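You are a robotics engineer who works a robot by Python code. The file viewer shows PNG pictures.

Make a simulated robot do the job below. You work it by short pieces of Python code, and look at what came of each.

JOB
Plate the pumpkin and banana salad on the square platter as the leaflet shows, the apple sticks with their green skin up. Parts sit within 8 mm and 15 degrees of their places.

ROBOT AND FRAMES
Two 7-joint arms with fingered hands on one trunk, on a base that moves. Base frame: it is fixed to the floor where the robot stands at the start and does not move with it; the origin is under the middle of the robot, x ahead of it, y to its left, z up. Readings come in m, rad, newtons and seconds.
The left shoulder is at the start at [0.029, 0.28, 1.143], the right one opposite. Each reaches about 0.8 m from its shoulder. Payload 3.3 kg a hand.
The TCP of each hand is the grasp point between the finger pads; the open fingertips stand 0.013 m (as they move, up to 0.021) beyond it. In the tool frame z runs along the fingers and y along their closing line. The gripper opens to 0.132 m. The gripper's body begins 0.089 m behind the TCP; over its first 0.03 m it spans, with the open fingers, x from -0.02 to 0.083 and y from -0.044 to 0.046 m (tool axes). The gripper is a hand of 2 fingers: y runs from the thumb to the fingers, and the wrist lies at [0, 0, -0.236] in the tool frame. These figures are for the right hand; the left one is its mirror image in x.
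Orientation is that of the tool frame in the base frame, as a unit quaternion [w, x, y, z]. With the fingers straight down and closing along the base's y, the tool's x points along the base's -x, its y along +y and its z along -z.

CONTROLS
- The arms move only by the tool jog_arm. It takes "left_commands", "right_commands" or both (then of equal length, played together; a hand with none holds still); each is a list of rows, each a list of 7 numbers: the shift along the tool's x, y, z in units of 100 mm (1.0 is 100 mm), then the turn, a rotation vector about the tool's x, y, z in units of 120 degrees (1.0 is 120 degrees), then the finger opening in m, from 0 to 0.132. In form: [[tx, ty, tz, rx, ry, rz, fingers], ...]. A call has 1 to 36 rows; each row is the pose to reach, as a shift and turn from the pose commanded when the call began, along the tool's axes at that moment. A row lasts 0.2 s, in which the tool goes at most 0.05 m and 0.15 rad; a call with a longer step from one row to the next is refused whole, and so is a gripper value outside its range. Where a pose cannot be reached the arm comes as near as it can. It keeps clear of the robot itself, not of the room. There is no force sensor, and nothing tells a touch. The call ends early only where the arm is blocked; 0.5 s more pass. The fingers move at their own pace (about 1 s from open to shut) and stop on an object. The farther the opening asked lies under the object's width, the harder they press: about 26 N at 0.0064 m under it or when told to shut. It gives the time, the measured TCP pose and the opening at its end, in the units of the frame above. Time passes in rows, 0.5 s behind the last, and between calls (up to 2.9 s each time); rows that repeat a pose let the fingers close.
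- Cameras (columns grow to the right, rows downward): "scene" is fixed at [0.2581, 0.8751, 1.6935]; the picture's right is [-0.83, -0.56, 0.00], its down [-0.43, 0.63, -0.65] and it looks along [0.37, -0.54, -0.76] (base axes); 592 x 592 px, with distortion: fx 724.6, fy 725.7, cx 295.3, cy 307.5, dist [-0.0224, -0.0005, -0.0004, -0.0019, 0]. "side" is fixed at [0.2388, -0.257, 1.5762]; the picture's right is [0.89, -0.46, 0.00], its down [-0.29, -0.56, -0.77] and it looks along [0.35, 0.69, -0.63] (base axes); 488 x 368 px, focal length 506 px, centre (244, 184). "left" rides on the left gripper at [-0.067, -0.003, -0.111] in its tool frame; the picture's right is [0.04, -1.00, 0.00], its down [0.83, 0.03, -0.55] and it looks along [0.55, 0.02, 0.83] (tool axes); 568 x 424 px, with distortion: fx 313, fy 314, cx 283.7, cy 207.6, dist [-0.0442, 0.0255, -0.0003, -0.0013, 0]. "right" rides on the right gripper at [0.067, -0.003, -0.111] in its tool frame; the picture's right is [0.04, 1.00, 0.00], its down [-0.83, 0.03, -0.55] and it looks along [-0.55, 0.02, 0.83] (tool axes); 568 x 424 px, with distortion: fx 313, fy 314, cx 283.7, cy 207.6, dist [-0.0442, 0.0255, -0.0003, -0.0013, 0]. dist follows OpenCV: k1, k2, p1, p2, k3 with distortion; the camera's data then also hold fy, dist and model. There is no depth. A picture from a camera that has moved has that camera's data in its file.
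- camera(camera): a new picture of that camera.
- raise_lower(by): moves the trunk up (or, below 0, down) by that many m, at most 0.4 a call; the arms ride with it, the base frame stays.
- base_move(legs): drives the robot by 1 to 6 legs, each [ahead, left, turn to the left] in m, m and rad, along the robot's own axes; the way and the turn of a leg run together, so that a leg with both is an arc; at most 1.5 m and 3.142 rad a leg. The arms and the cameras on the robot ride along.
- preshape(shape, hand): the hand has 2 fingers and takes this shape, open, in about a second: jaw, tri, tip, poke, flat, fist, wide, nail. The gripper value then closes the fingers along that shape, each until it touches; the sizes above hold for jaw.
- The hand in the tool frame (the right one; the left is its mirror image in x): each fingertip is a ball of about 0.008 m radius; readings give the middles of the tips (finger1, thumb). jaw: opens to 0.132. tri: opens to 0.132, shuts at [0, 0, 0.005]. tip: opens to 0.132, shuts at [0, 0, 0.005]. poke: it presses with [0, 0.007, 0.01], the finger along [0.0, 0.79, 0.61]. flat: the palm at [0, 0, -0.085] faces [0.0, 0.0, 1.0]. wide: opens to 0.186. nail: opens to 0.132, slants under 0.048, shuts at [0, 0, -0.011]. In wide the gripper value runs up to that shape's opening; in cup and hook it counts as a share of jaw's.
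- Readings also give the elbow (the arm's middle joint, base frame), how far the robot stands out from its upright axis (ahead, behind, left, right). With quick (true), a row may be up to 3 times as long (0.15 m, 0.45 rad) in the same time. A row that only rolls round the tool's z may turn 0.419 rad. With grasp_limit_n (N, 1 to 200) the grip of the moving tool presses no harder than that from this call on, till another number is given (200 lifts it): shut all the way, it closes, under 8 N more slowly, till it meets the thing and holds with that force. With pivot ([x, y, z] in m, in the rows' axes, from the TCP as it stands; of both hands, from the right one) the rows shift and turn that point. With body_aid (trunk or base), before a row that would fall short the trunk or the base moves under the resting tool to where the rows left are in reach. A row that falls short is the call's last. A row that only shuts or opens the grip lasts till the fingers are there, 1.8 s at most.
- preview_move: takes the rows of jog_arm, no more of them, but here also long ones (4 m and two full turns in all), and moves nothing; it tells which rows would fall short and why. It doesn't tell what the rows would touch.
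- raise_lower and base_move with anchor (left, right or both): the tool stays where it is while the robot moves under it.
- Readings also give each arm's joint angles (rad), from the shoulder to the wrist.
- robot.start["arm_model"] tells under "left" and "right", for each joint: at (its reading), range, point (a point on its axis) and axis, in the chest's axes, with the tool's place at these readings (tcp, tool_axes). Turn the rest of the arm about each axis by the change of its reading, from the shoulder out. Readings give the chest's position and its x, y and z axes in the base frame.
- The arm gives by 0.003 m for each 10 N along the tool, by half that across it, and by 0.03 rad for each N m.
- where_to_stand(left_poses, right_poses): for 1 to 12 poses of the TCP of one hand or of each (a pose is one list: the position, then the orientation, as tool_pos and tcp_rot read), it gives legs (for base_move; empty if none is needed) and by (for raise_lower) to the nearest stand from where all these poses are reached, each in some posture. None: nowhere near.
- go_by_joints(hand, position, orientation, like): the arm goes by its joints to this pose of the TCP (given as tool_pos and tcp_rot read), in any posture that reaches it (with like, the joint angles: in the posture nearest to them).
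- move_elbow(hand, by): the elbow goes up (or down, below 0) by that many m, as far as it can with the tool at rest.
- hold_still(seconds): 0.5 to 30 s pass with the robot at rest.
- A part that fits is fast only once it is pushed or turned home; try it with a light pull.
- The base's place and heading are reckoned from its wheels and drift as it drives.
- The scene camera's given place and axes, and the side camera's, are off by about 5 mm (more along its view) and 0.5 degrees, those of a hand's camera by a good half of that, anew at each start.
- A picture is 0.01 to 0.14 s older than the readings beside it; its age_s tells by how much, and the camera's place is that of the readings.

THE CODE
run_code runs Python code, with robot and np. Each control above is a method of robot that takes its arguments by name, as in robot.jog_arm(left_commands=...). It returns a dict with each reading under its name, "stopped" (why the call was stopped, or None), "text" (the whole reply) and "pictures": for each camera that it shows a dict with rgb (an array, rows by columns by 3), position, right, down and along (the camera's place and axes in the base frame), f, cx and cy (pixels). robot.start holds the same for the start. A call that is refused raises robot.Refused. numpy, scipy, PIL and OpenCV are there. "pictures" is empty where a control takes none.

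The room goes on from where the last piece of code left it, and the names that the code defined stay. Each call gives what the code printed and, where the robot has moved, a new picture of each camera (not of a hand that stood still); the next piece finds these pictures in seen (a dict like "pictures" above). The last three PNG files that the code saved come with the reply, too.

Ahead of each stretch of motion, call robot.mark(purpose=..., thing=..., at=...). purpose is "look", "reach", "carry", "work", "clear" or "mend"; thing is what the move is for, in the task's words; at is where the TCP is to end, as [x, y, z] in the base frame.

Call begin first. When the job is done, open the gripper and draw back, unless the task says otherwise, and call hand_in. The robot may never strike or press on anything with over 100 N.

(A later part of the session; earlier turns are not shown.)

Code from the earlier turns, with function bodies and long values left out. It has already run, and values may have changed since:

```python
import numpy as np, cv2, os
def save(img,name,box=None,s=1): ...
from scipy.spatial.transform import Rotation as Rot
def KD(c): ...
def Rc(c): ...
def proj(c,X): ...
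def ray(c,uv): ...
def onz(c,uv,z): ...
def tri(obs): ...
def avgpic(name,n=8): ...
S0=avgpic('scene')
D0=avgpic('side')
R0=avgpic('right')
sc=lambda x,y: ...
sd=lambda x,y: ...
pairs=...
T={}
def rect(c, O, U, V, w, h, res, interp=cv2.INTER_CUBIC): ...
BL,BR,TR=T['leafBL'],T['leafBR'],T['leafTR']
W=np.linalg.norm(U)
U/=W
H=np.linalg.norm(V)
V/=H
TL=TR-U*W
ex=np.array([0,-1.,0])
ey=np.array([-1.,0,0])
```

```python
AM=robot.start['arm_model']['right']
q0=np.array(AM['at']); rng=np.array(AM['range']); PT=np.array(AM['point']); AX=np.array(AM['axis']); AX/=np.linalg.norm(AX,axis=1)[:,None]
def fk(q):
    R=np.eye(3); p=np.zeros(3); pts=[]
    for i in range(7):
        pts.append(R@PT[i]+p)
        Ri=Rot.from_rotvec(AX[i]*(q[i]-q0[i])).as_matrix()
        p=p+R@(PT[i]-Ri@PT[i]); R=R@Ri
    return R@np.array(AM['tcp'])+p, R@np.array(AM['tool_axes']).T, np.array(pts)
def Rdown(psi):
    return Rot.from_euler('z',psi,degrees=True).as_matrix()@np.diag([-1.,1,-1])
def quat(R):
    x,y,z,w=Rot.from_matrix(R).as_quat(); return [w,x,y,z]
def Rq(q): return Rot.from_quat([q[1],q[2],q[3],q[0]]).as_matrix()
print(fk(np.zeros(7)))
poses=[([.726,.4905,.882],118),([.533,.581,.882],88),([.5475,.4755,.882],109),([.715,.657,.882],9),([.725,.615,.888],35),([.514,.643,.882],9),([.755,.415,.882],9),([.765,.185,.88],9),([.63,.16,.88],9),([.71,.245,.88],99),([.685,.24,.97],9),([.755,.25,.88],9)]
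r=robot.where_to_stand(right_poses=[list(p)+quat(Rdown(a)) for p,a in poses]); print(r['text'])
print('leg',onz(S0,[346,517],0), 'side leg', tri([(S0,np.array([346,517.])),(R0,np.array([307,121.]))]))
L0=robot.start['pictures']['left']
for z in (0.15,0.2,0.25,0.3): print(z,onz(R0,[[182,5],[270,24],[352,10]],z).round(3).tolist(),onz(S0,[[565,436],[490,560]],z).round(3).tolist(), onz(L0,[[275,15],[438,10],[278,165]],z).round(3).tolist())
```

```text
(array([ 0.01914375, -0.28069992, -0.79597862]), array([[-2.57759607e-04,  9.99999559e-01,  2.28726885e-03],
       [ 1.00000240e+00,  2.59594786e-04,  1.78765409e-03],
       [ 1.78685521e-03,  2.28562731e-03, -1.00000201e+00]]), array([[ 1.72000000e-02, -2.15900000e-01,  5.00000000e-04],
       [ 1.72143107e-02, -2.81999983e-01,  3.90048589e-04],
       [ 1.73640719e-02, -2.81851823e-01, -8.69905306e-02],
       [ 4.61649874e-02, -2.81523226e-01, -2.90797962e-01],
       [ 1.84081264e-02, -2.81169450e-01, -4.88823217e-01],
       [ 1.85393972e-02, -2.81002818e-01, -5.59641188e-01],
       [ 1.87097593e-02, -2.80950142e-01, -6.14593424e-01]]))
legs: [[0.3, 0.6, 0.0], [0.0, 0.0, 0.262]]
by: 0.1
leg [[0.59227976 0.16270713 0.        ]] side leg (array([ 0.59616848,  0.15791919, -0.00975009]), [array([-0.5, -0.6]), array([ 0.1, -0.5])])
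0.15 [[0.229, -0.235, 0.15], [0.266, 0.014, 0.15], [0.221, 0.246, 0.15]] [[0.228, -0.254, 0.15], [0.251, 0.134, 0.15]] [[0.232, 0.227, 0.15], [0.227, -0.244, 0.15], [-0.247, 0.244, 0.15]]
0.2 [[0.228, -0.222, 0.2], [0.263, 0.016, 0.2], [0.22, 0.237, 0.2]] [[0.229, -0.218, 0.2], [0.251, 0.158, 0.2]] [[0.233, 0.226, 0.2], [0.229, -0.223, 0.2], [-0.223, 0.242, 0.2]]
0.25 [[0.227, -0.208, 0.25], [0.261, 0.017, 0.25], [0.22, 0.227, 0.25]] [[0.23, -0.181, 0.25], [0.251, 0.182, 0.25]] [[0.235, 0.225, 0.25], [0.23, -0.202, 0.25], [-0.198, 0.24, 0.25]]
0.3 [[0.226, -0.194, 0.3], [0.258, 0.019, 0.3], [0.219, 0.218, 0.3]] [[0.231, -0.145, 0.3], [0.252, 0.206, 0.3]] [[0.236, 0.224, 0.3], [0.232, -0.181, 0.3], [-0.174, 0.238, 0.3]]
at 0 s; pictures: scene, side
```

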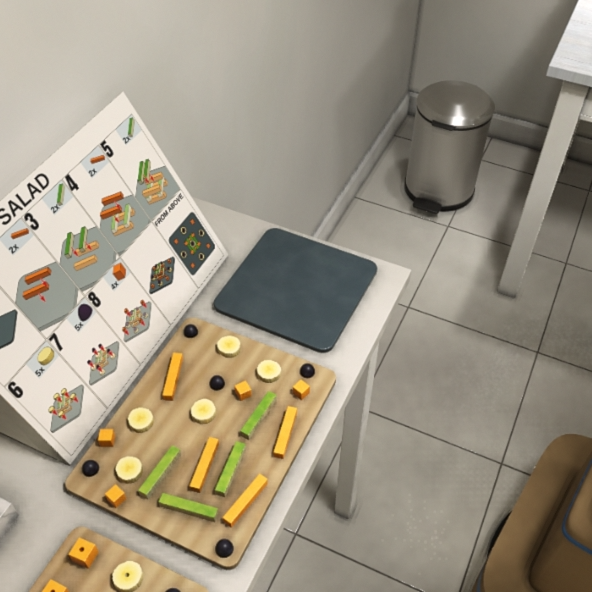

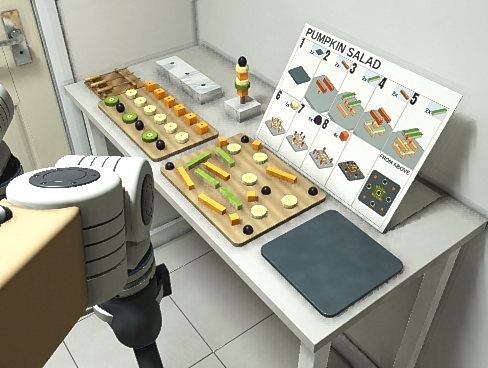

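```python
def chestT(bx,by,h,dz):
    Rz=Rot.from_euler('z',h,degrees=True).as_matrix()
    Rch=np.array(robot.start['chest axes']).T
    return Rz@Rch, np.array([bx,by,0])+Rz@np.array([0.0116,0,1.1428+dz])
def jac(q):
    R=np.eye(3); p=np.zeros(3); pts=[]; axs=[]
    for i in range(7):
        pts.append(R@PT[i]+p); axs.append(R@AX[i])
        a=AX[i]; t=q[i]-q0[i]; Kx=np.array([[0,-a[2],a[1]],[a[2],0,-a[0]],[-a[1],a[0],0]])
        Ri=np.eye(3)+np.sin(t)*Kx+(1-np.cos(t))*Kx@Kx
        p=p+R@(PT[i]-Ri@PT[i]); R=R@Ri
    x=R@np.array(AM['tcp'])+p; pts=np.array(pts); axs=np.array(axs)
    return x,R@np.array(AM['tool_axes']).T,np.vstack([np.cross(axs,x-pts).T,axs.T]),pts
mid=rng.mean(1); half=(rng[:,1]-rng[:,0])/2
def ik(p,R,q,it=120,null=True):
    q=q.copy()
    for k in range(it):
        x,Rr,J,pts=jac(q)
        e=np.r_[p-x,Rot.from_matrix(R@Rr.T).as_rotvec()]
        Jp=J.T@np.linalg.inv(J@J.T+1e-4*np.eye(6))
        dq=Jp@e
        if null and k<it-15:
            g=np.exp(-(q-rng[:,0])/.2)-np.exp(-(rng[:,1]-q)/.2)
            dq+=(np.eye(7)-Jp@J)@g*.5
        dq*=min(1,.3/np.abs(dq).max()); q=np.clip(q+dq,rng[:,0],rng[:,1])
    return q,np.linalg.norm(e),min((q-rng[:,0]).min(),(rng[:,1]-q).min()),pts[3]
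np.set_printoptions(precision=3,suppress=True,linewidth=160)
qn=np.array([0.9,1.2,-1.,1.2,0,1.,1.5])
for (sx,sy,h,dz) in [(.39,.33,15,.1),(.33,.38,25,0.0),(.35,.38,25,.1),(.36,.37,30,.15)]:
    hr=np.radians(h); bx=sx-.029*np.cos(hr)-.28*np.sin(hr); by=sy-.029*np.sin(hr)+.28*np.cos(hr)
    Rch,pc=chestT(bx,by,h,dz); print('base',bx,by,h,dz)
    for p,a in poses:
        q,e,m,el=ik(Rch.T@(np.array(p)-pc),Rch.T@Rdown(a),q0)
        print(p,a,q,round(e,4),round(m,2),Rch@el+pc)
```

```text
base 0.28951881840891125 0.592953479052966 15 0.1
[0.726, 0.4905, 0.882] 118 [ 1.802  0.38  -2.128  1.713 -1.067  0.108 -0.487] 0.0 0.4 [0.68  0.317 1.281]
[0.533, 0.581, 0.882] 88 [ 1.814 -0.099 -2.031  2.119 -1.057 -0.066  0.88 ] 0.0 0.3 [0.651 0.454 1.288]
[0.5475, 0.4755, 0.882] 109 [ 1.831  0.221 -2.158  2.433 -1.045 -0.245  0.441] 0.0 0.08 [0.677 0.363 1.29 ]
[0.715, 0.657, 0.882] 9 [ 1.725 -0.191 -2.113  1.105 -1.102  0.343  1.453] 0.0 0.21 [0.641 0.477 1.26 ]
[0.725, 0.615, 0.888] 35 [ 1.77  -0.037 -2.114  1.298 -1.076  0.294  1.017] 0.0 0.36 [0.66  0.437 1.274]
[0.514, 0.643, 0.882] 9 [ 1.767 -0.278 -1.952  1.886 -1.123  0.015  2.243] 0.0 0.12 [0.625 0.5   1.274]
[0.755, 0.415, 0.882] 9 [ 1.802  0.599 -2.138  1.697 -1.097  0.1    1.181] 0.0 0.37 [0.671 0.254 1.276]
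[0.765, 0.185, 0.88] 9 [ 1.81   1.167 -2.125  1.516 -1.203  0.097  0.45 ] 0.0 0.26 [0.589 0.114 1.255]
[0.63, 0.16, 0.88] 9 [ 0.637  1.655 -0.937  2.091 -1.24  -0.105  0.548] 0.0 0.23 [0.478 0.049 1.254]
[0.71, 0.245, 0.88] 99 [ 1.839  1.197 -2.131  1.911 -1.215 -0.036 -0.782] 0.0 0.25 [0.583 0.108 1.257]
[0.685, 0.24, 0.97] 9 [ 2.345  1.259 -2.326  2.124 -1.422  0.151  0.899] 0.0 0.04 [0.551 0.091 1.301]
[0.755, 0.25, 0.88] 9 [ 1.818  1.069 -2.135  1.689 -1.179  0.054  0.708] 0.0 0.29 [0.609 0.134 1.261]
base 0.1853839608885413 0.6215102507797817 25 0.0
[0.726, 0.4905, 0.882] 118 [ 2.093  0.64  -2.247  1.575 -1.195  0.379 -0.746] 0.0 0.27 [0.602 0.333 1.241]
[0.533, 0.581, 0.882] 88 [ 2.174  0.37  -2.08   2.256 -1.027  0.232  0.715] 0.0 0.26 [0.587 0.407 1.28 ]
[0.5475, 0.4755, 0.882] 109 [ 2.254  0.766 -2.18   2.479 -1.138  0.172  0.145] 0.0 0.03 [0.582 0.291 1.265]
[0.715, 0.657, 0.882] 9 [ 1.975  0.099 -2.245  1.118 -1.14   0.595  1.305] 0.0 0.32 [0.587 0.49  1.23 ]
[0.725, 0.615, 0.888] 35 [ 2.015  0.237 -2.241  1.244 -1.147  0.548  0.818] 0.0 0.32 [0.597 0.451 1.24 ]
[0.514, 0.643, 0.882] 9 [ 2.15   0.154 -2.032  2.089 -0.996  0.289  2.174] 0.0 0.42 [0.572 0.469 1.281]
[0.755, 0.415, 0.882] 9 [ 2.105  0.79  -2.286  1.46  -1.258  0.375  0.885] 0.0 0.21 [0.596 0.29  1.231]
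[0.765, 0.185, 0.88] 9 [ 2.136  1.121 -2.372  0.952 -1.435  0.365  0.046] 0.0 0.03 [0.56  0.205 1.197]
[0.63, 0.16, 0.88] 9 [ 0.152  2.128 -0.672  1.854 -0.908  0.392  0.473] 0.0 0.44 [0.445 0.149 1.284]
[0.71, 0.245, 0.88] 99 [ 2.404  1.286 -2.438  1.562 -1.466  0.202 -1.097] 0.0111 0.0 [0.524 0.166 1.198]
[0.685, 0.24, 0.97] 9 [ 2.943  1.186 -2.566  1.667 -1.466  0.389  0.476] 0.402 0.0 [0.49  0.161 1.257]
[0.755, 0.25, 0.88] 9 [ 2.201  1.123 -2.357  1.277 -1.408  0.303  0.361] 0.0 0.06 [0.557 0.203 1.206]
base 0.20538396088854127 0.6215102507797817 25 0.1
[0.726, 0.4905, 0.882] 118 [ 1.795  0.686 -2.14   1.596 -1.114  0.13  -0.723] 0.0 0.35 [0.638 0.329 1.271]
[0.533, 0.581, 0.882] 88 [ 1.829  0.298 -2.126  2.197 -1.051 -0.104  0.713] 0.0 0.32 [0.633 0.441 1.29 ]
[0.5475, 0.4755, 0.882] 109 [ 1.826  0.715 -2.186  2.417 -1.126 -0.234  0.133] 0.0 0.1 [0.635 0.32  1.277]
[0.715, 0.657, 0.882] 9 [ 1.73   0.131 -2.15   1.138 -1.094  0.335  1.333] 0.0 0.37 [0.621 0.488 1.262]
[0.725, 0.615, 0.888] 35 [ 1.766  0.275 -2.149  1.277 -1.092  0.291  0.855] 0.0 0.37 [0.633 0.448 1.271]
[0.514, 0.643, 0.882] 9 [ 1.823  0.081 -2.082  2.026 -1.037 -0.017  2.165] 0.0 0.43 [0.612 0.501 1.29 ]
[0.755, 0.415, 0.882] 9 [ 1.793  0.86  -2.142  1.503 -1.145  0.146  0.92 ] 0.0 0.32 [0.625 0.28  1.265]
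[0.765, 0.185, 0.88] 9 [ 1.754  1.247 -2.114  1.091 -1.223  0.226  0.151] 0.0 0.24 [0.57  0.184 1.245]
[0.63, 0.16, 0.88] 9 [ 0.259  1.868 -0.884  1.833 -0.87   0.125  0.421] 0.0 0.6 [0.474 0.121 1.31 ]
[0.71, 0.245, 0.88] 99 [ 1.813  1.39  -2.067  1.609 -1.271  0.024 -1.078] 0.0 0.2 [0.541 0.155 1.245]
[0.685, 0.24, 0.97] 9 [ 2.505  1.479 -2.378  1.79  -1.466  0.088  0.556] 0.1812 0.0 [0.513 0.136 1.266]
[0.755, 0.25, 0.88] 9 [ 1.795  1.227 -2.116  1.357 -1.218  0.138  0.418] 0.0 0.25 [0.573 0.189 1.25 ]
base 0.19488526329025127 0.5979871130596428 30 0.15
[0.726, 0.4905, 0.882] 118 [ 1.627  0.74  -2.078  1.531 -1.074  0.03  -0.739] 0.0 0.39 [0.651 0.33  1.283]
[0.533, 0.581, 0.882] 88 [ 1.646  0.335 -2.132  2.076 -1.064 -0.227  0.661] 0.0 0.4 [0.643 0.447 1.287]
[0.5475, 0.4755, 0.882] 109 [ 1.604  0.748 -2.151  2.302 -1.116 -0.384  0.087] 0.0 0.21 [0.65  0.326 1.275]
[0.715, 0.657, 0.882] 9 [ 1.584  0.167 -2.113  1.014 -1.08   0.254  1.286] 0.0 0.39 [0.625 0.492 1.27 ]
[0.725, 0.615, 0.888] 35 [ 1.621  0.321 -2.106  1.183 -1.074  0.201  0.824] 0.0 0.39 [0.641 0.451 1.281]
[0.514, 0.643, 0.882] 9 [ 1.648  0.117 -2.102  1.898 -1.057 -0.129  2.105] 0.0 0.41 [0.619 0.506 1.289]
[0.755, 0.415, 0.882] 9 [ 1.613  0.921 -2.058  1.458 -1.086  0.053  0.917] 0.0 0.38 [0.639 0.279 1.28 ]
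[0.765, 0.185, 0.88] 9 [ 1.478  1.327 -1.945  1.117 -1.096  0.184  0.207] 0.0 0.37 [0.58  0.176 1.27 ]
[0.63, 0.16, 0.88] 9 [ 0.774  1.778 -1.46   1.799 -0.841  0.003  0.398] 0.0 0.63 [0.489 0.107 1.319]
[0.71, 0.245, 0.88] 99 [ 1.435  1.445 -1.845  1.601 -1.121 -0.035 -1.054] 0.0 0.34 [0.557 0.151 1.274]
[0.685, 0.24, 0.97] 9 [-0.017  1.818 -0.308  1.89  -1.147  0.122  0.681] 0.0 0.32 [0.53  0.137 1.354]
[0.755, 0.25, 0.88] 9 [ 1.528  1.297 -1.96   1.354 -1.105  0.076  0.446] 0.0 0.36 [0.586 0.183 1.273]
at 0 s; pictures: none, as the robot has not moved
```

```python
poses2=poses+[([.63,.16,.93],9),([.61,.3,.88],9),([.685,.24,.92],99),([.62,.42,.96],60),([.66,.668,.93],9),([.5635,.4115,.93],9),([.5635,.4115,.885],100)]
for (sx,sy,h,dz) in [(.36,.375,35,.15),(.36,.37,35,.2),(.345,.36,30,.17)]:
    hr=np.radians(h); bx=sx-.029*np.cos(hr)-.28*np.sin(hr); by=sy-.029*np.sin(hr)+.28*np.cos(hr)
    Rch,pc=chestT(bx,by,h,dz); print('base',bx,by,h,dz)
    qq=np.array([1.6,.8,-2.0,1.5,-1.07,0.03,0.5])
    for p,a in poses2:
        q,e,m,el=ik(Rch.T@(np.array(p)-pc),Rch.T@Rdown(a),qq)
        print(p,a,q,round(e,4),round(m,2),Rch@el+pc)
```

```text
base 0.17564318853732633 0.5877288557467374 35 0.15
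[0.726, 0.4905, 0.882] 118 [ 1.623  0.845 -2.068  1.54  -1.081  0.022 -0.75 ] 0.0 0.38 [0.65  0.33  1.282]
[0.533, 0.581, 0.882] 88 [ 1.643  0.439 -2.132  2.093 -1.071 -0.239  0.659] 0.0 0.39 [0.644 0.447 1.286]
[0.5475, 0.4755, 0.882] 109 [ 1.593  0.859 -2.14   2.311 -1.125 -0.392  0.074] 0.0 0.2 [0.649 0.325 1.273]
[0.715, 0.657, 0.882] 9 [ 1.588  0.275 -2.108  1.046 -1.078  0.241  1.292] 0.0 0.39 [0.628 0.492 1.271]
[0.725, 0.615, 0.888] 35 [ 1.622  0.428 -2.102  1.205 -1.075  0.189  0.823] 0.0 0.39 [0.643 0.45  1.281]
[0.514, 0.643, 0.882] 9 [ 1.65   0.216 -2.11   1.919 -1.055 -0.139  2.11 ] 0.0 0.41 [0.621 0.508 1.289]
[0.755, 0.415, 0.882] 9 [ 1.605  1.025 -2.043  1.461 -1.094  0.047  0.902] 0.0 0.37 [0.638 0.279 1.279]
[0.765, 0.185, 0.88] 9 [ 1.404  1.416 -1.877  1.102 -1.093  0.194  0.192] 0.0 0.37 [0.58 0.18 1.27]
[0.63, 0.16, 0.88] 9 [ 0.691  1.848 -1.509  1.799 -0.71   0.048  0.435] 0.0 0.71 [0.501 0.12  1.336]
[0.71, 0.245, 0.88] 99 [ 1.244  1.537 -1.668  1.595 -1.105 -0.023 -1.064] 0.0 0.36 [0.556 0.155 1.277]
[0.685, 0.24, 0.97] 9 [-0.004  2.006 -0.599  1.916 -0.832  0.212  0.754] 0.0 0.56 [0.539 0.168 1.4  ]
[0.755, 0.25, 0.88] 9 [ 1.47   1.393 -1.897  1.344 -1.109  0.077  0.427] 0.0 0.36 [0.585 0.186 1.273]
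[0.63, 0.16, 0.93] 9 [ 0.511  1.989 -1.293  1.9   -0.726  0.13   0.488] 0.0 0.58 [0.491 0.126 1.38 ]
[0.61, 0.3, 0.88] 9 [ 0.937  1.616 -1.467  2.129 -1.058 -0.265  0.899] 0.0 0.38 [0.54  0.142 1.286]
[0.685, 0.24, 0.92] 99 [ 0.477  1.702 -0.888  1.803 -1.107  0.016 -0.964] 0.0 0.36 [0.536 0.14  1.315]
[0.62, 0.42, 0.96] 60 [ 2.004  1.196 -2.205  2.282 -1.277 -0.065  0.595] 0.0 0.19 [0.614 0.23  1.326]
[0.66, 0.668, 0.93] 9 [ 1.765  0.298 -2.133  1.427 -1.077  0.215  1.596] 0.0 0.39 [0.63  0.485 1.321]
[0.5635, 0.4115, 0.93] 9 [ 1.826  1.197 -2.186  2.468 -1.241 -0.27   1.655] 0.0 0.05 [0.617 0.232 1.304]
[0.5635, 0.4115, 0.885] 100 [ 1.55   1.184 -2.082  2.344 -1.157 -0.404 -0.055] 0.0 0.17 [0.618 0.235 1.271]
base 0.17564318853732633 0.5827288557467374 35 0.2
[0.726, 0.4905, 0.882] 118 [ 1.444  0.788 -1.993  1.393 -1.018 -0.026 -0.826] 0.0 0.45 [0.648 0.339 1.294]
[0.533, 0.581, 0.882] 88 [ 1.46   0.429 -2.096  1.929 -1.055 -0.328  0.526] 0.0 0.41 [0.639 0.442 1.287]
[0.5475, 0.4755, 0.882] 109 [ 1.37   0.839 -2.058  2.143 -1.066 -0.485 -0.074] 0.0 0.37 [0.643 0.321 1.279]
[0.715, 0.657, 0.882] 9 [ 1.431  0.191 -2.071  0.804 -1.051  0.223  1.172] 0.0 0.42 [0.611 0.506 1.277]
[0.725, 0.615, 0.888] 35 [ 1.465  0.364 -2.049  1.013 -1.043  0.149  0.724] 0.0 0.42 [0.633 0.461 1.289]
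[0.514, 0.643, 0.882] 9 [ 1.474  0.205 -2.087  1.753 -1.055 -0.228  1.978] 0.0 0.41 [0.615 0.503 1.289]
[0.755, 0.415, 0.882] 9 [ 1.409  0.958 -1.955  1.323 -1.008  0.015  0.846] 0.0 0.46 [0.639 0.29  1.294]
[0.765, 0.185, 0.88] 9 [ 1.162  1.314 -1.808  0.995 -0.928  0.248  0.231] 0.0 0.54 [0.59  0.193 1.293]
[0.63, 0.16, 0.88] 9 [ 0.659  1.709 -1.605  1.691 -0.583  0.012  0.44 ] 0.0 0.82 [0.522 0.124 1.352]
[0.71, 0.245, 0.88] 99 [ 1.091  1.438 -1.695  1.492 -0.926 -0.019 -1.064] 0.0 0.54 [0.57  0.167 1.307]
[0.685, 0.24, 0.97] 9 [ 0.49   1.689 -0.883  1.81  -1.127  0.005  0.619] 0.0 0.34 [0.537 0.135 1.362]
[0.755, 0.25, 0.88] 9 [ 1.228  1.301 -1.811  1.234 -0.958  0.095  0.43 ] 0.0 0.51 [0.595 0.198 1.298]
[0.63, 0.16, 0.93] 9 [ 0.693  1.844 -1.499  1.812 -0.72   0.036  0.448] 0.0 0.7 [0.502 0.115 1.385]
[0.61, 0.3, 0.88] 9 [ 0.913  1.504 -1.619  1.998 -0.886 -0.326  0.832] 0.0 0.52 [0.556 0.152 1.311]
[0.685, 0.24, 0.92] 99 [ 1.06   1.584 -1.56   1.706 -1.032 -0.063 -1.012] 0.0 0.43 [0.546 0.141 1.33 ]
[0.62, 0.42, 0.96] 60 [ 1.731  1.163 -2.111  2.18  -1.183 -0.202  0.528] 0.0 0.28 [0.622 0.237 1.345]
[0.66, 0.668, 0.93] 9 [ 1.61   0.262 -2.096  1.286 -1.062  0.14   1.514] 0.0 0.4 [0.626 0.491 1.328]
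[0.5635, 0.4115, 0.93] 9 [ 1.528  1.158 -2.077  2.325 -1.145 -0.414  1.54 ] 0.0 0.19 [0.621 0.237 1.317]
[0.5635, 0.4115, 0.885] 100 [ 1.275  1.133 -1.958  2.181 -1.047 -0.499 -0.193] 0.0 0.33 [0.617 0.239 1.284]
base 0.17988526329025126 0.5879871130596428 30 0.17
[0.726, 0.4905, 0.882] 118 [ 1.554  0.673 -2.053  1.373 -1.053  0.052 -0.811] 0.0 0.41 [0.637 0.339 1.286]
[0.533, 0.581, 0.882] 88 [ 1.578  0.336 -2.115  1.949 -1.058 -0.227  0.549] 0.0 0.41 [0.627 0.436 1.288]
[0.5475, 0.4755, 0.882] 109 [ 1.531  0.739 -2.114  2.176 -1.092 -0.379 -0.018] 0.0 0.34 [0.634 0.319 1.279]
[0.715, 0.657, 0.882] 9 [ 1.498  0.055 -2.146  0.724 -1.077  0.34   1.156] 0.0 0.39 [0.592 0.509 1.264]
[0.725, 0.615, 0.888] 35 [ 1.541  0.238 -2.099  0.955 -1.073  0.245  0.711] 0.0 0.39 [0.617 0.463 1.278]
[0.514, 0.643, 0.882] 9 [ 1.578  0.118 -2.094  1.768 -1.058 -0.133  1.991] 0.0 0.41 [0.603 0.495 1.289]
[0.755, 0.415, 0.882] 9 [ 1.535  0.842 -2.031  1.304 -1.056  0.081  0.861] 0.0 0.41 [0.629 0.29  1.284]
[0.765, 0.185, 0.88] 9 [ 1.395  1.223 -1.944  0.983 -1.037  0.243  0.208] 0.0 0.43 [0.581 0.188 1.276]
[0.63, 0.16, 0.88] 9 [ 0.817  1.686 -1.496  1.717 -0.849 -0.014  0.395] 0.0 0.62 [0.49  0.104 1.318]
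[0.71, 0.245, 0.88] 99 [ 1.388  1.356 -1.865  1.496 -1.055 -0.01  -1.06 ] 0.0 0.41 [0.558 0.159 1.285]
[0.685, 0.24, 0.97] 9 [ 1.775  1.534 -1.898  1.76  -1.408 -0.025  0.589] 0.0 0.06 [0.524 0.126 1.31 ]
[0.755, 0.25, 0.88] 9 [ 1.447  1.204 -1.945  1.228 -1.05   0.114  0.432] 0.0 0.42 [0.586 0.194 1.281]
[0.63, 0.16, 0.93] 9 [ 0.462  1.823 -1.1    1.833 -0.872  0.064  0.467] 0.0 0.59 [0.483 0.104 1.362]
[0.61, 0.3, 0.88] 9 [ 1.25   1.441 -1.782  2.028 -1.066 -0.283  0.885] 0.0 0.4 [0.539 0.141 1.284]
[0.685, 0.24, 0.92] 99 [ 1.512  1.49  -1.844  1.696 -1.2   -0.054 -1.007] 0.0 0.27 [0.533 0.133 1.3  ]
[0.62, 0.42, 0.96] 60 [ 1.88   1.034 -2.166  2.168 -1.192 -0.087  0.554] 0.0 0.27 [0.61  0.236 1.342]
[0.66, 0.668, 0.93] 9 [ 1.686  0.144 -2.122  1.232 -1.077  0.242  1.496] 0.0 0.39 [0.608 0.489 1.319]
[0.5635, 0.4115, 0.93] 9 [ 1.723  1.043 -2.151  2.345 -1.173 -0.29   1.594] 0.0 0.17 [0.611 0.235 1.316]
[0.5635, 0.4115, 0.885] 100 [ 1.493  1.032 -2.067  2.219 -1.107 -0.399 -0.114] 0.0 0.29 [0.61  0.237 1.279]
at 0 s; pictures: none, as the robot has not moved
```

```python
robot.mark(purpose="reach",thing="pumpkin sticks on the board",at=[0.387,0.787,1.28])
r=robot.raise_lower(by=0.2); print(r['text'])
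Rr1=robot.camera(camera='right')['pictures']['right']
th=np.radians(35)-r['robot x, y, heading'][2]
Vm=np.array([[np.sin(th)/th,-(1-np.cos(th))/th],[(1-np.cos(th))/th,np.sin(th)/th]])
off=r['chest position'][0]-0.0116
tgt=np.array([.19,.585])-off*np.array([np.cos(th),np.sin(th)])
al=np.linalg.solve(Vm,tgt-np.array(r['robot x, y, heading'][:2])); print(off,tgt,al)
r=robot.base_move(legs=[[float(al[0]),float(al[1]),float(th)]]); print(r['text'])
```

```text
t: 3.0
left_tool_pos: [0.1973, 0.2055, 1.2918]
left_tcp_rot: [0.0, -0.001, 1.0, -0.002]
left_finger_gap: 0.1316
left_shape: jaw
left_fingertips: [[-0.0007, 0.0738, 0.0043], [-0.0003, -0.0752, 0.0056]]
left_joint angles: [2.494, 0.597, -1.351, 2.353, -1.45, 1.051, -1.222]
left_elbow: [0.1699, 0.4214, 1.552]
right_tool_pos: [0.2797, 0.0539, 1.28]
right_tcp_rot: [-0.002, 0.0, 1.0, -0.001]
right_finger_gap: 0.1321
right_shape: jaw
right_fingertips: [[0.0003, 0.0736, 0.0049], [-0.0003, -0.0743, 0.0051]]
right_joint angles: [2.777, -0.34, -2.135, 1.452, -0.379, 1.189, 2.255]
right_elbow: [0.1297, -0.1605, 1.5879]
trunk travel left (down, up): [-0.625, 0.136]
robot x, y, heading: [0.0, 0.0023, 0.002]
stands out: [0.329, 0.28, 0.487, 0.344]
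chest position: [0.0034, 0.0011, 1.343]
chest axes: [[1.0, 0.0, -0.0056], [0.0, 1.0, -0.0016], [0.0056, 0.0016, 1.0]]
-0.008199999999999999 [0.197 0.59 ] [0.369 0.509]
t: 6.6
left_tool_pos: [0.2369, 0.8632, 1.2927]
left_tcp_rot: [-0.001, -0.299, 0.954, -0.001]
left_finger_gap: 0.1316
left_shape: jaw
left_fingertips: [[-0.0007, 0.0738, 0.0043], [-0.0003, -0.0752, 0.0056]]
left_joint angles: [2.496, 0.59, -1.349, 2.347, -1.45, 1.052, -1.22]
left_elbow: [0.0914, 1.024, 1.5542]
right_tool_pos: [0.3885, 0.7843, 1.2819]
right_tcp_rot: [-0.001, -0.3, 0.954, -0.001]
right_finger_gap: 0.1321
right_shape: jaw
right_fingertips: [[0.0003, 0.0736, 0.0049], [-0.0003, -0.0743, 0.0051]]
right_joint angles: [2.78, -0.335, -2.133, 1.456, -0.379, 1.189, 2.255]
right_elbow: [0.3892, 0.5251, 1.5884]
trunk travel left (down, up): [-0.625, 0.136]
robot x, y, heading: [0.1949, 0.5791, 0.604]
stands out: [0.328, 0.307, 0.485, 0.345]
chest position: [0.1927, 0.5865, 1.3423]
chest axes: [[0.8215, 0.5702, -0.0053], [-0.5702, 0.8215, -0.0008], [0.0039, 0.0036, 1.0]]
at 7 s; pictures: scene, right, left, side
```

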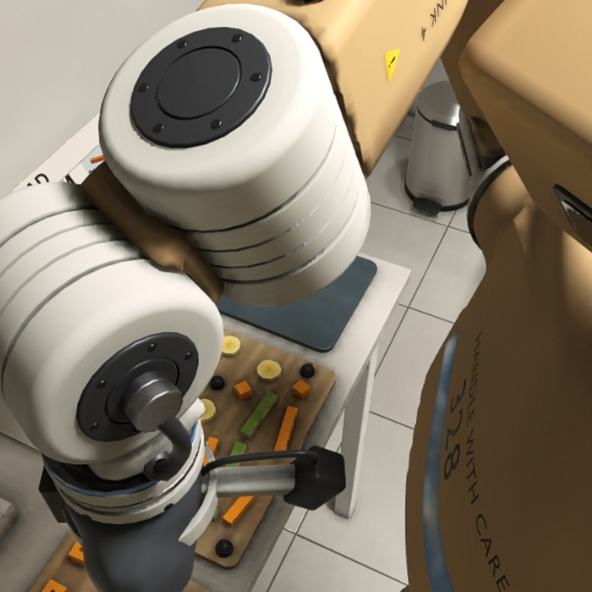

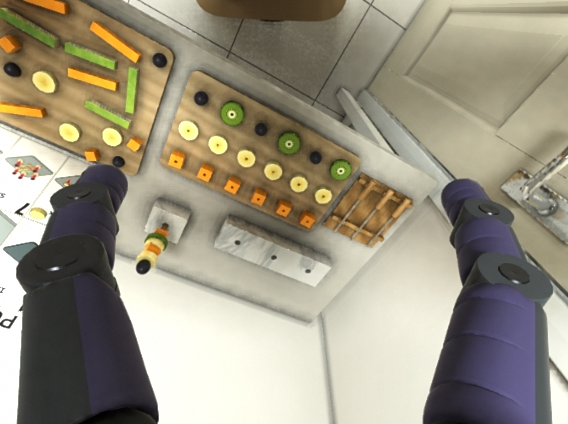

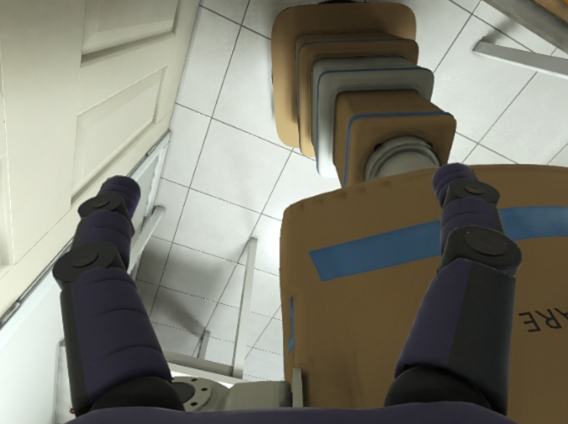

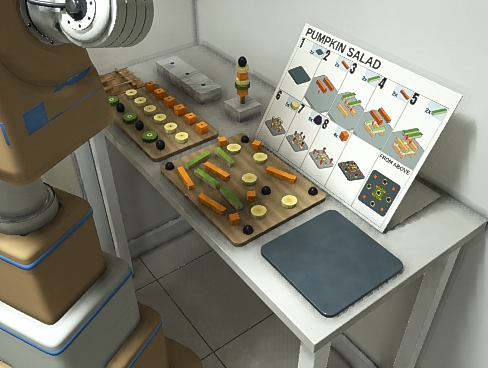

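```python
from scipy.spatial.transform import Slerp
last=r; R1=seen['right']
CMD={'p':np.array(r['right_tool_pos']),'R':Rq(r['right_tcp_rot']),'g':0.132}
def meas(r): return np.array(r['right_tool_pos']),Rq(r['right_tcp_rot'])
def yawof(R): return np.degrees(np.arctan2(-R[1,0],-R[0,0]))
def rows_of(path,base=None):
    b=base or CMD; out=[]
    for p,R,g in path:
        out.append([float(v) for v in np.r_[b['R'].T@(np.array(p)-b['p'])/.1,Rot.from_matrix(b['R'].T@R).as_rotvec()/np.radians(120),g]])
    return out
def line(p1,R1_,g1,n,b=None):
    b=b or CMD; out=[]; rv=Rot.from_matrix(b['R'].T@R1_).as_rotvec()
    for i in range(1,n+1):
        t=i/n; s=0.5*t+0.5*(0.5-0.5*np.cos(np.pi*t))
        out.append((b['p']+(np.array(p1)-b['p'])*s,b['R']@Rot.from_rotvec(rv*s).as_matrix(),b['g']+(g1-b['g'])*s))
    return out
pa=line([.60,.52,1.10],Rdown(60),0.132,12)
pb=line([.726,.4905,.95],Rdown(118),0.04,10,{'p':pa[-1][0],'R':pa[-1][1],'g':.132})
pc_=line([.71,.245,.88],Rdown(99),0.04,10,{'p':pb[-1][0],'R':pb[-1][1],'g':.04})
pv=robot.preview_move(right_commands=rows_of(pa+pb+pc_)); print(pv)
```

```text
{'stopped': None, 'text': 'every row is in reach\nright fingertips at the last pose, as now bent (base frame): [[0.635, 0.233, 0.875], [0.782, 0.256, 0.875]]', 'every row is in reach': '', 'right fingertips at the last pose, as now bent (base frame)': [[0.635, 0.233, 0.875], [0.782, 0.256, 0.875]], 'pictures': {}}
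at 7 s; pictures: scene, side
```

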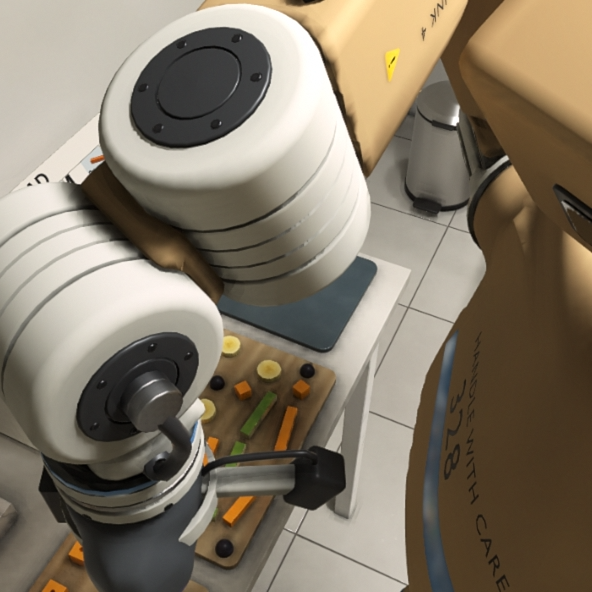

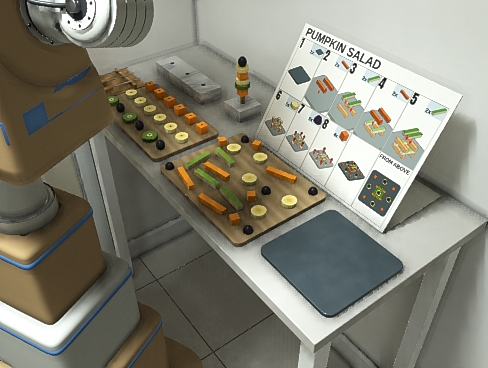

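```python
LOG=[]
def run(path,**kw):
    global last
    r=robot.jog_arm(right_commands=rows_of(path),**kw); last=r
    p,R=meas(r); pc,Rcm,g=path[-1]
    CMD.update(p=np.array(pc,float),R=Rcm,g=g)
    print('t',r['t'],'stopped',r['stopped'],'pos',p.round(4).tolist(),'err mm',((p-pc)*1e3).round(1),'rot err deg',np.degrees(Rot.from_matrix(R@Rcm.T).as_rotvec()).round(2),'gap',r['right_finger_gap'],'tips',r['right_fingertips'])
    print('   q',r['right_joint angles'],'elbow',r['right_elbow'],'chest',r['chest position'])
    LOG.append((r,dict(CMD)))
    return r
robot.mark(purpose="reach",thing="pumpkin stick",at=[.585,.49,1.08])
r=run(line([.585,.49,1.08],Rdown(40),0.132,12)); print(r['text']); print(r['pictures'].keys())
R2=avgpic('right',4); save(R2['rgb'],'a.png',None,2.5)
```

```text
t 10.1 stopped None pos [0.5857, 0.4907, 1.0802] err mm [0.7 0.7 0.2] rot err deg [-0.   -0.   -0.23] gap 0.1321 tips [[0.0003, 0.0736, 0.0049], [-0.0003, -0.0743, 0.0051]]
   q [2.218, 0.826, -2.203, 2.433, -1.169, 0.175, 1.419] elbow [0.6305, 0.303, 1.4582] chest [0.1948, 0.5852, 1.3417]
t: 10.1
left_tool_pos: [0.2377, 0.8628, 1.292]
left_tcp_rot: [-0.001, -0.299, 0.954, -0.001]
left_finger_gap: 0.1316
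left_shape: jaw
left_fingertips: [[-0.0007, 0.0738, 0.0043], [-0.0003, -0.0752, 0.0056]]
left_joint angles: [2.498, 0.597, -1.351, 2.347, -1.454, 1.052, -1.227]
left_elbow: [0.0895, 1.0271, 1.5513]
right_tool_pos: [0.5857, 0.4907, 1.0802]
right_tcp_rot: [0.0, -0.34, 0.94, 0.0]
right_finger_gap: 0.1321
right_shape: jaw
right_fingertips: [[0.0003, 0.0736, 0.0049], [-0.0003, -0.0743, 0.0051]]
right_joint angles: [2.218, 0.826, -2.203, 2.433, -1.169, 0.175, 1.419]
right_elbow: [0.6305, 0.303, 1.4582]
right joints allow a turn about the tool's z of: [1.571, -4.363]
trunk travel left (down, up): [-0.625, 0.136]
robot x, y, heading: [0.1948, 0.5786, 0.603]
stands out: [0.308, 0.306, 0.484, 0.552]
chest position: [0.1948, 0.5852, 1.3417]
chest axes: [[0.8217, 0.57, -0.0058], [-0.57, 0.8217, 0.0004], [0.005, 0.003, 1.0]]
dict_keys([])
right 5.448457818361424
at 10 s; pictures: scene, right, side, a.png
```

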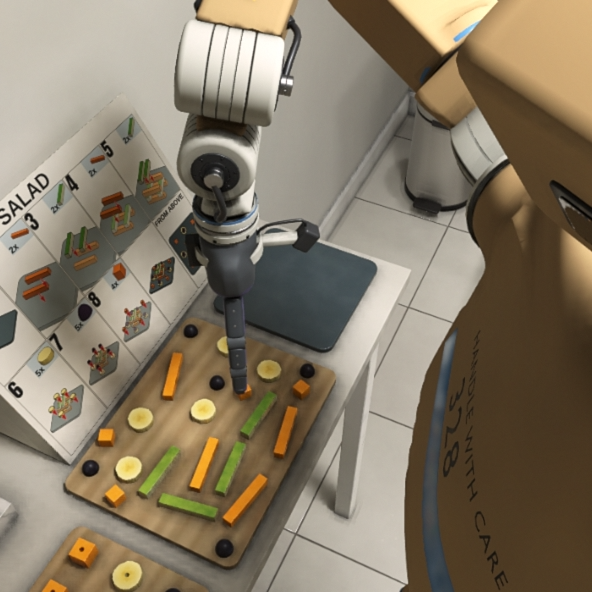

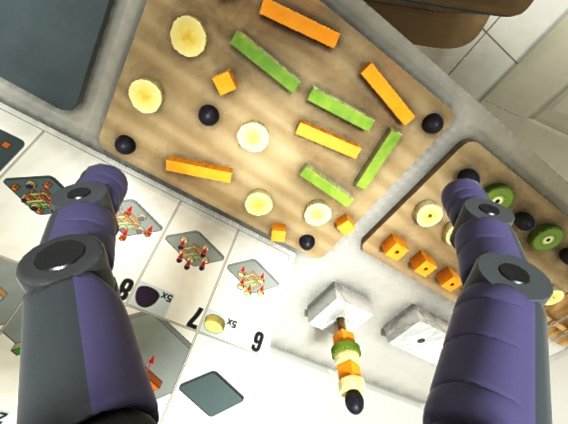

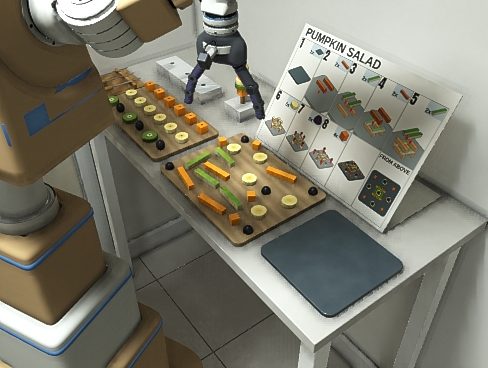

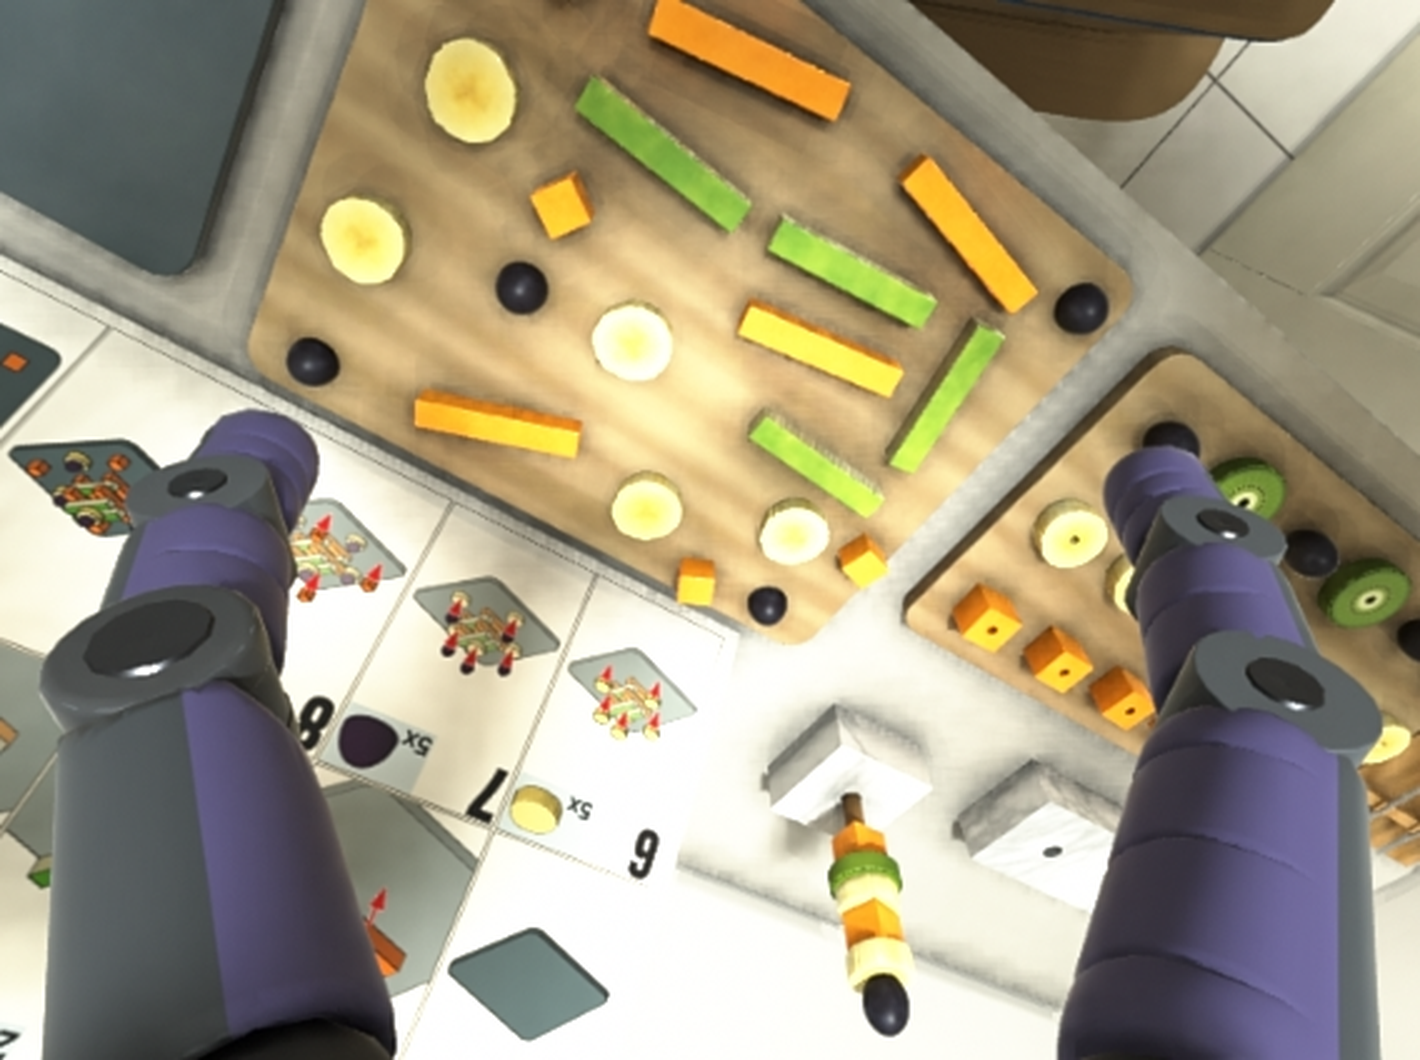

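```python
h2=lambda x,y:np.array([x/2.5-.5,y/2.5-.5])
for k,uv in dict(b1=(363,241),b2=(470,91),b3=(631,344),b4=(646,510),b5=(794,537),c1=(560,210),c3=(695,588),c4=(866,566)).items():
    print(k,T[k],onz(R2,h2(*uv),T[k][2])[0],tri([(R2,h2(*uv)),(D0,pairs[k][1])]),tri([(R2,h2(*uv)),(S0,pairs[k][0])])[0])
print(onz(R2,[h2(416,402),h2(581,431),h2(575,457),h2(414,426)],.882))
for k,uv in dict(b3=(43.5,82),b4=(69,132),b5=(111.5,137)).items():
    print(k,tri([(R1,np.array(uv)),(R2,h2(*dict(b3=(631,344),b4=(646,510),b5=(794,537))[k]))]))
p,R=meas(last); print(R.T@(R2['position']-p), (Rc(R2)@R))
```

```text
b1 [0.691 0.407 0.881] [0.682 0.397 0.881] (array([0.68 , 0.398, 0.889]), [array([-1.3,  1.3]), array([-0.7,  0.4])]) [0.7   0.393 0.857]
b2 [0.619 0.41  0.88 ] [0.61  0.399 0.88 ] (array([0.61 , 0.4  , 0.889]), [array([-1.2,  0.9]), array([-0.6,  0.2])]) [0.619 0.401 0.871]
b3 [0.651 0.512 0.881] [0.645 0.5   0.881] (array([0.641, 0.498, 0.892]), [array([-0.,  0.]), array([-0.,  0.])]) [0.656 0.504 0.866]
b4 [0.71  0.569 0.882] [0.703 0.556 0.882] (array([0.696, 0.551, 0.895]), [array([-0.3,  0.3]), array([-0.2,  0.1])]) [0.717 0.563 0.866]
b5 [0.673 0.631 0.882] [0.667 0.619 0.882] (array([0.66 , 0.611, 0.896]), [array([ 0.7, -0.5]), array([ 0.4, -0.1])]) [0.677 0.627 0.871]
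c1 [0.627 0.457 0.886] [0.62  0.447 0.886] (array([0.618, 0.447, 0.895]), [array([-0.2,  0.2]), array([-0.1,  0. ])]) [0.63  0.449 0.873]
c3 [0.725 0.615 0.889] [0.718 0.601 0.889] (array([0.709, 0.593, 0.904]), [array([-0.2,  0.2]), array([-0.1,  0.1])]) [0.733 0.61  0.873]
c4 [0.66  0.668 0.887] [0.654 0.654 0.887] (array([0.646, 0.643, 0.904]), [array([ 0.6, -0.4]), array([ 0.3, -0.1])]) [0.664 0.664 0.876]
[[0.727 0.447 0.882]
 [0.69  0.509 0.882]
 [0.703 0.515 0.882]
 [0.738 0.453 0.882]]
b3 (array([0.648, 0.502, 0.874]), [array([ 0.1, -0.5]), array([-0.2,  0.7])])
b4 (array([0.707, 0.559, 0.875]), [array([ 0.1, -0.2]), array([-0.1,  0.3])])
b5 (array([0.67 , 0.622, 0.876]), [array([ 0.1, -0.4]), array([-0.2,  0.5])])
[ 0.068 -0.003 -0.11 ] [[ 0.041  0.999 -0.001]
 [-0.833  0.033 -0.553]
 [-0.552  0.024  0.833]]
at 10 s; pictures: none, as the robot has not moved
```

```python
robot.mark(purpose="reach",thing="pumpkin stick",at=[.717,.483,.94])
r=run(line([.717,.483,.94],Rdown(119),0.03,15))
def pic(name='right'): return robot.camera(camera=name)['pictures'][name]
R3=avgpic('right',4); save(R3['rgb'],'a.png',None,2.5)
S3=pic('scene'); D3=pic('side'); save(D3['rgb'],'b.png',(200,60,360,230),7)
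```

```text
t 13.6 stopped None pos [0.7175, 0.4834, 0.9408] err mm [0.5 0.4 0.8] rot err deg [-0.04  0.16 -0.34] gap 0.0266 tips [[0.0005, 0.0168, 0.003], [-0.0004, -0.0166, 0.0021]]
   q [1.676, 0.846, -2.176, 1.669, -1.037, 0.017, -0.66] elbow [0.6566, 0.3197, 1.3497] chest [0.1945, 0.5854, 1.3438]
right 3.5369371046874565
at 14 s; pictures: scene, right, side, a.png, b.png
```

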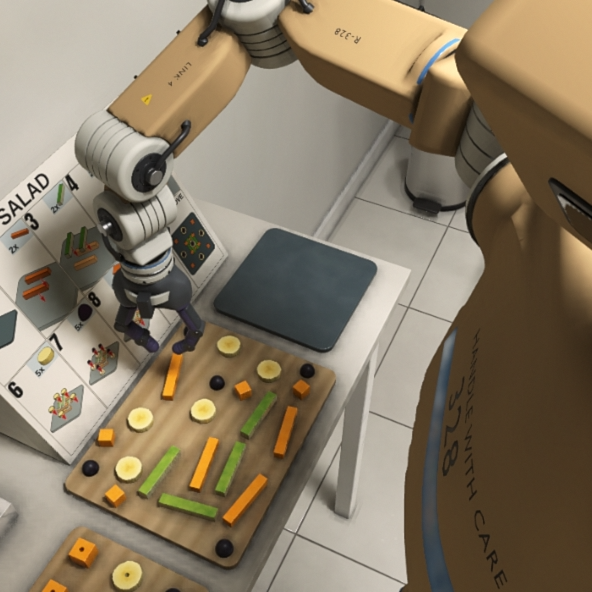

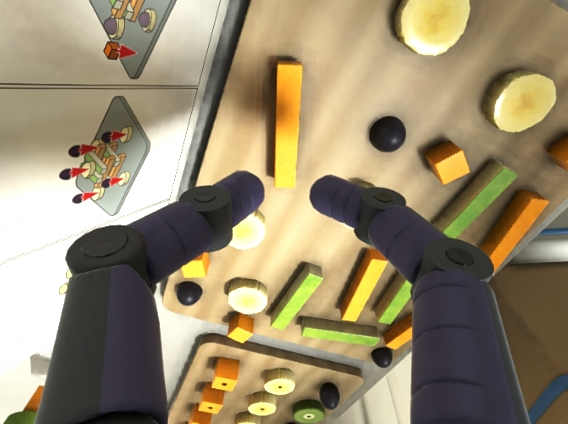

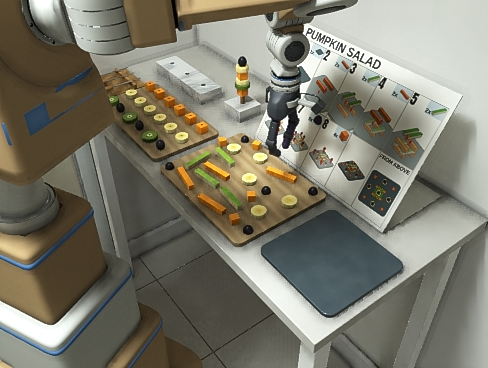

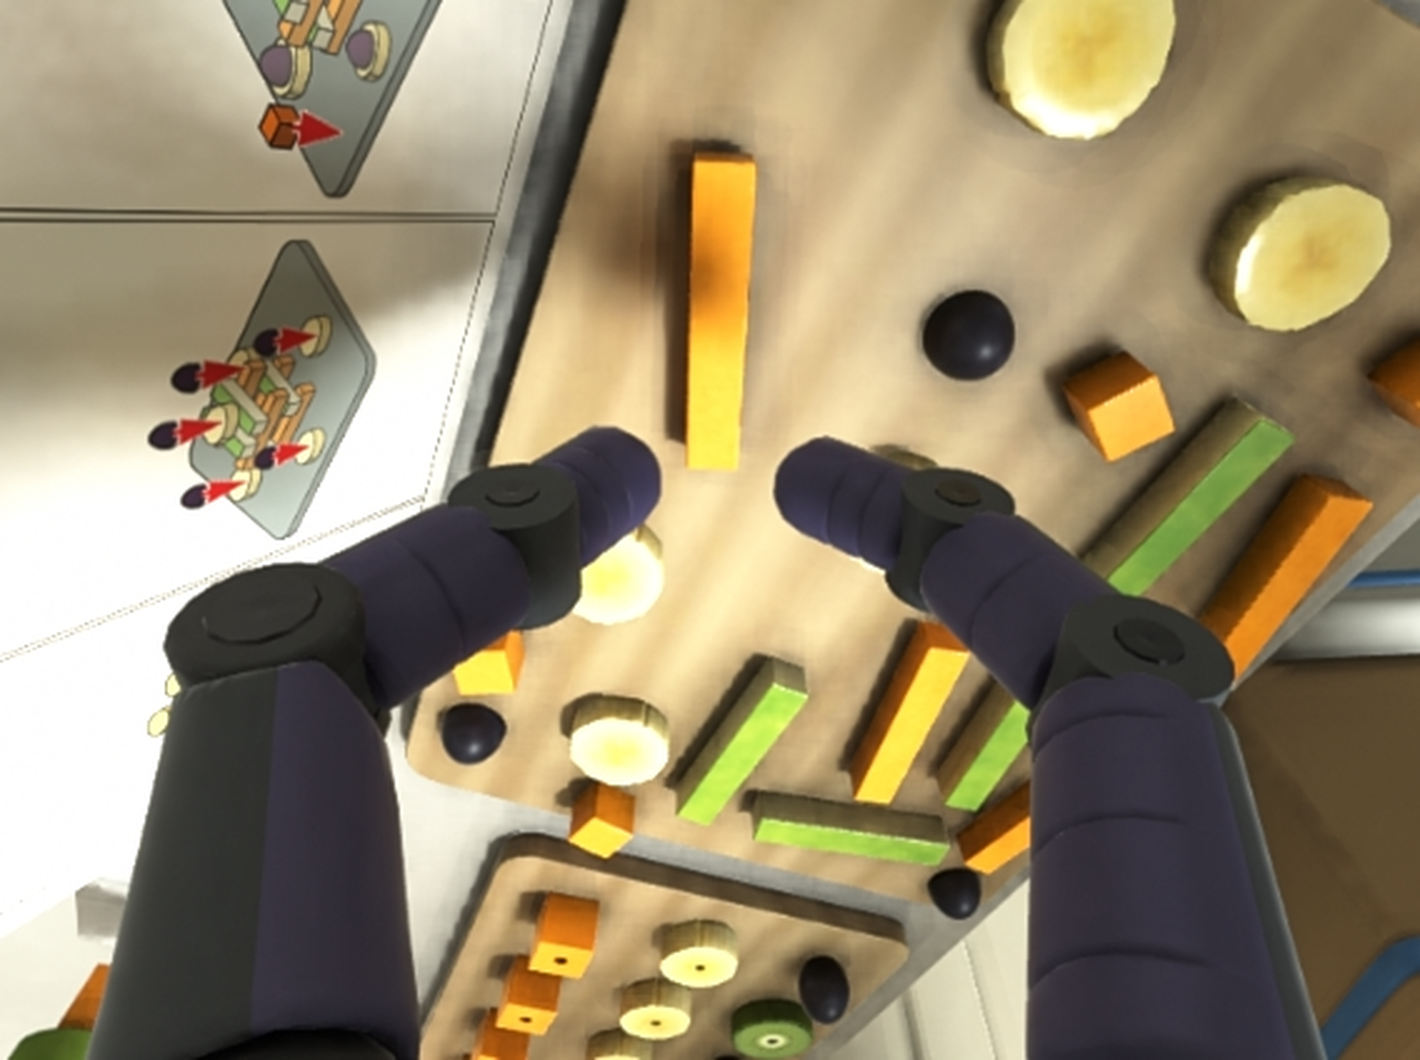

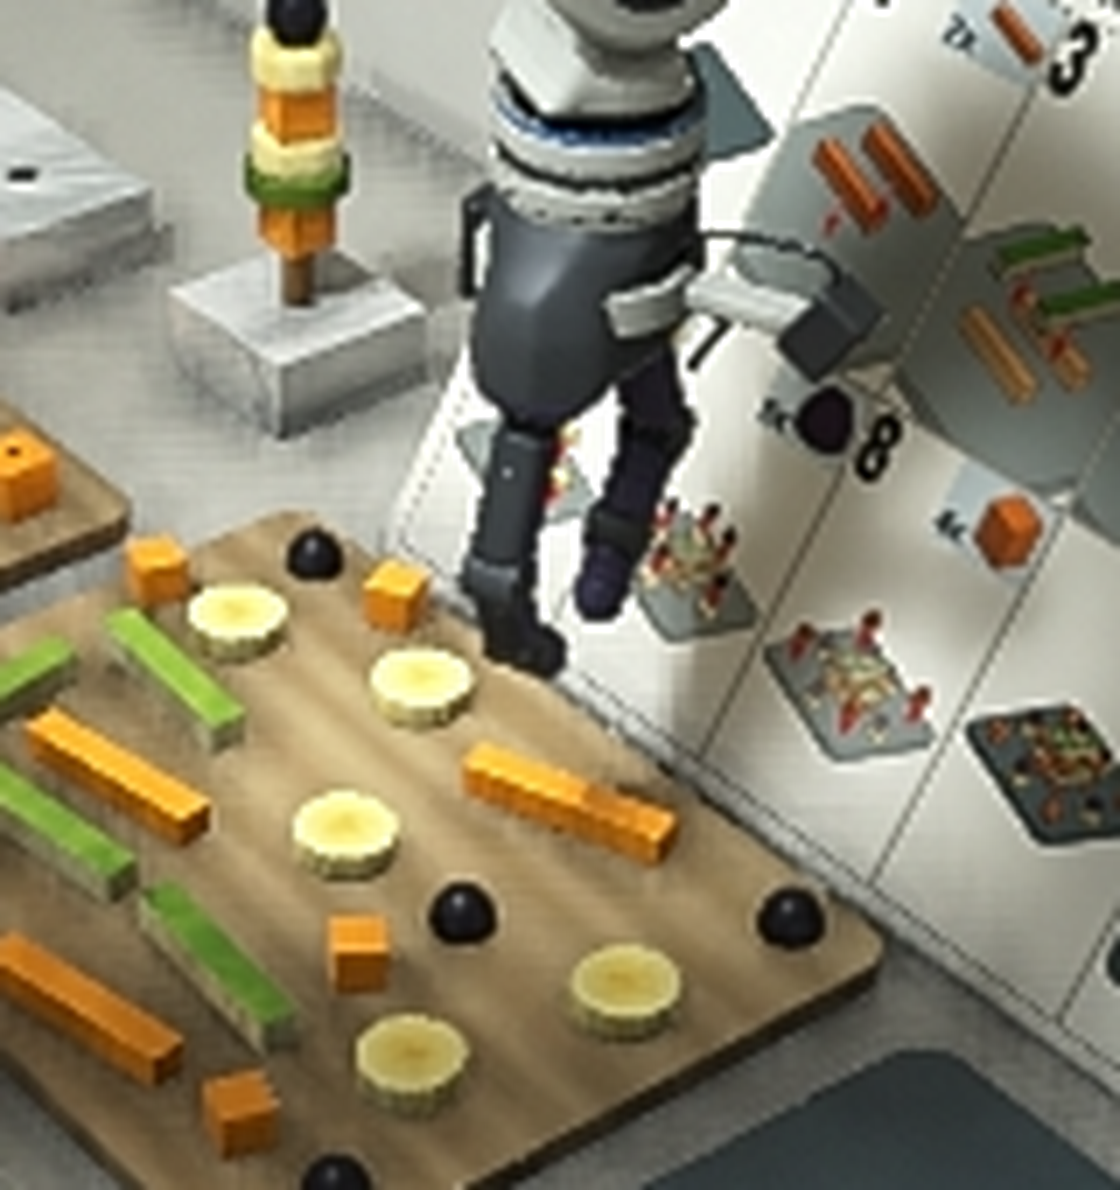

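```python
rr=robot.camera(camera='right'); print(rr['text']); print(rr.keys())
R3=rr['pictures']['right']
p,R=meas(last); print(R.T@(R3['position']-p), (Rc(R3)@R))
for t in last['right_fingertips']: print(proj(R3,p+R@np.array(t)))
save(R3['rgb'],'a.png',(170,140,420,290),5.5)
save(R1['rgb'],'b.png',(0,0,284,212),5)
```

```text
taken
dict_keys(['stopped', 'text', 'taken', 'pictures'])
[ 0.066 -0.003 -0.109] [[ 0.044  0.999  0.   ]
 [-0.831  0.037 -0.554]
 [-0.554  0.024  0.832]]
[[324.835 190.68 ]]
[[244.198 190.59 ]]
at 14 s; pictures: a.png, b.png
```

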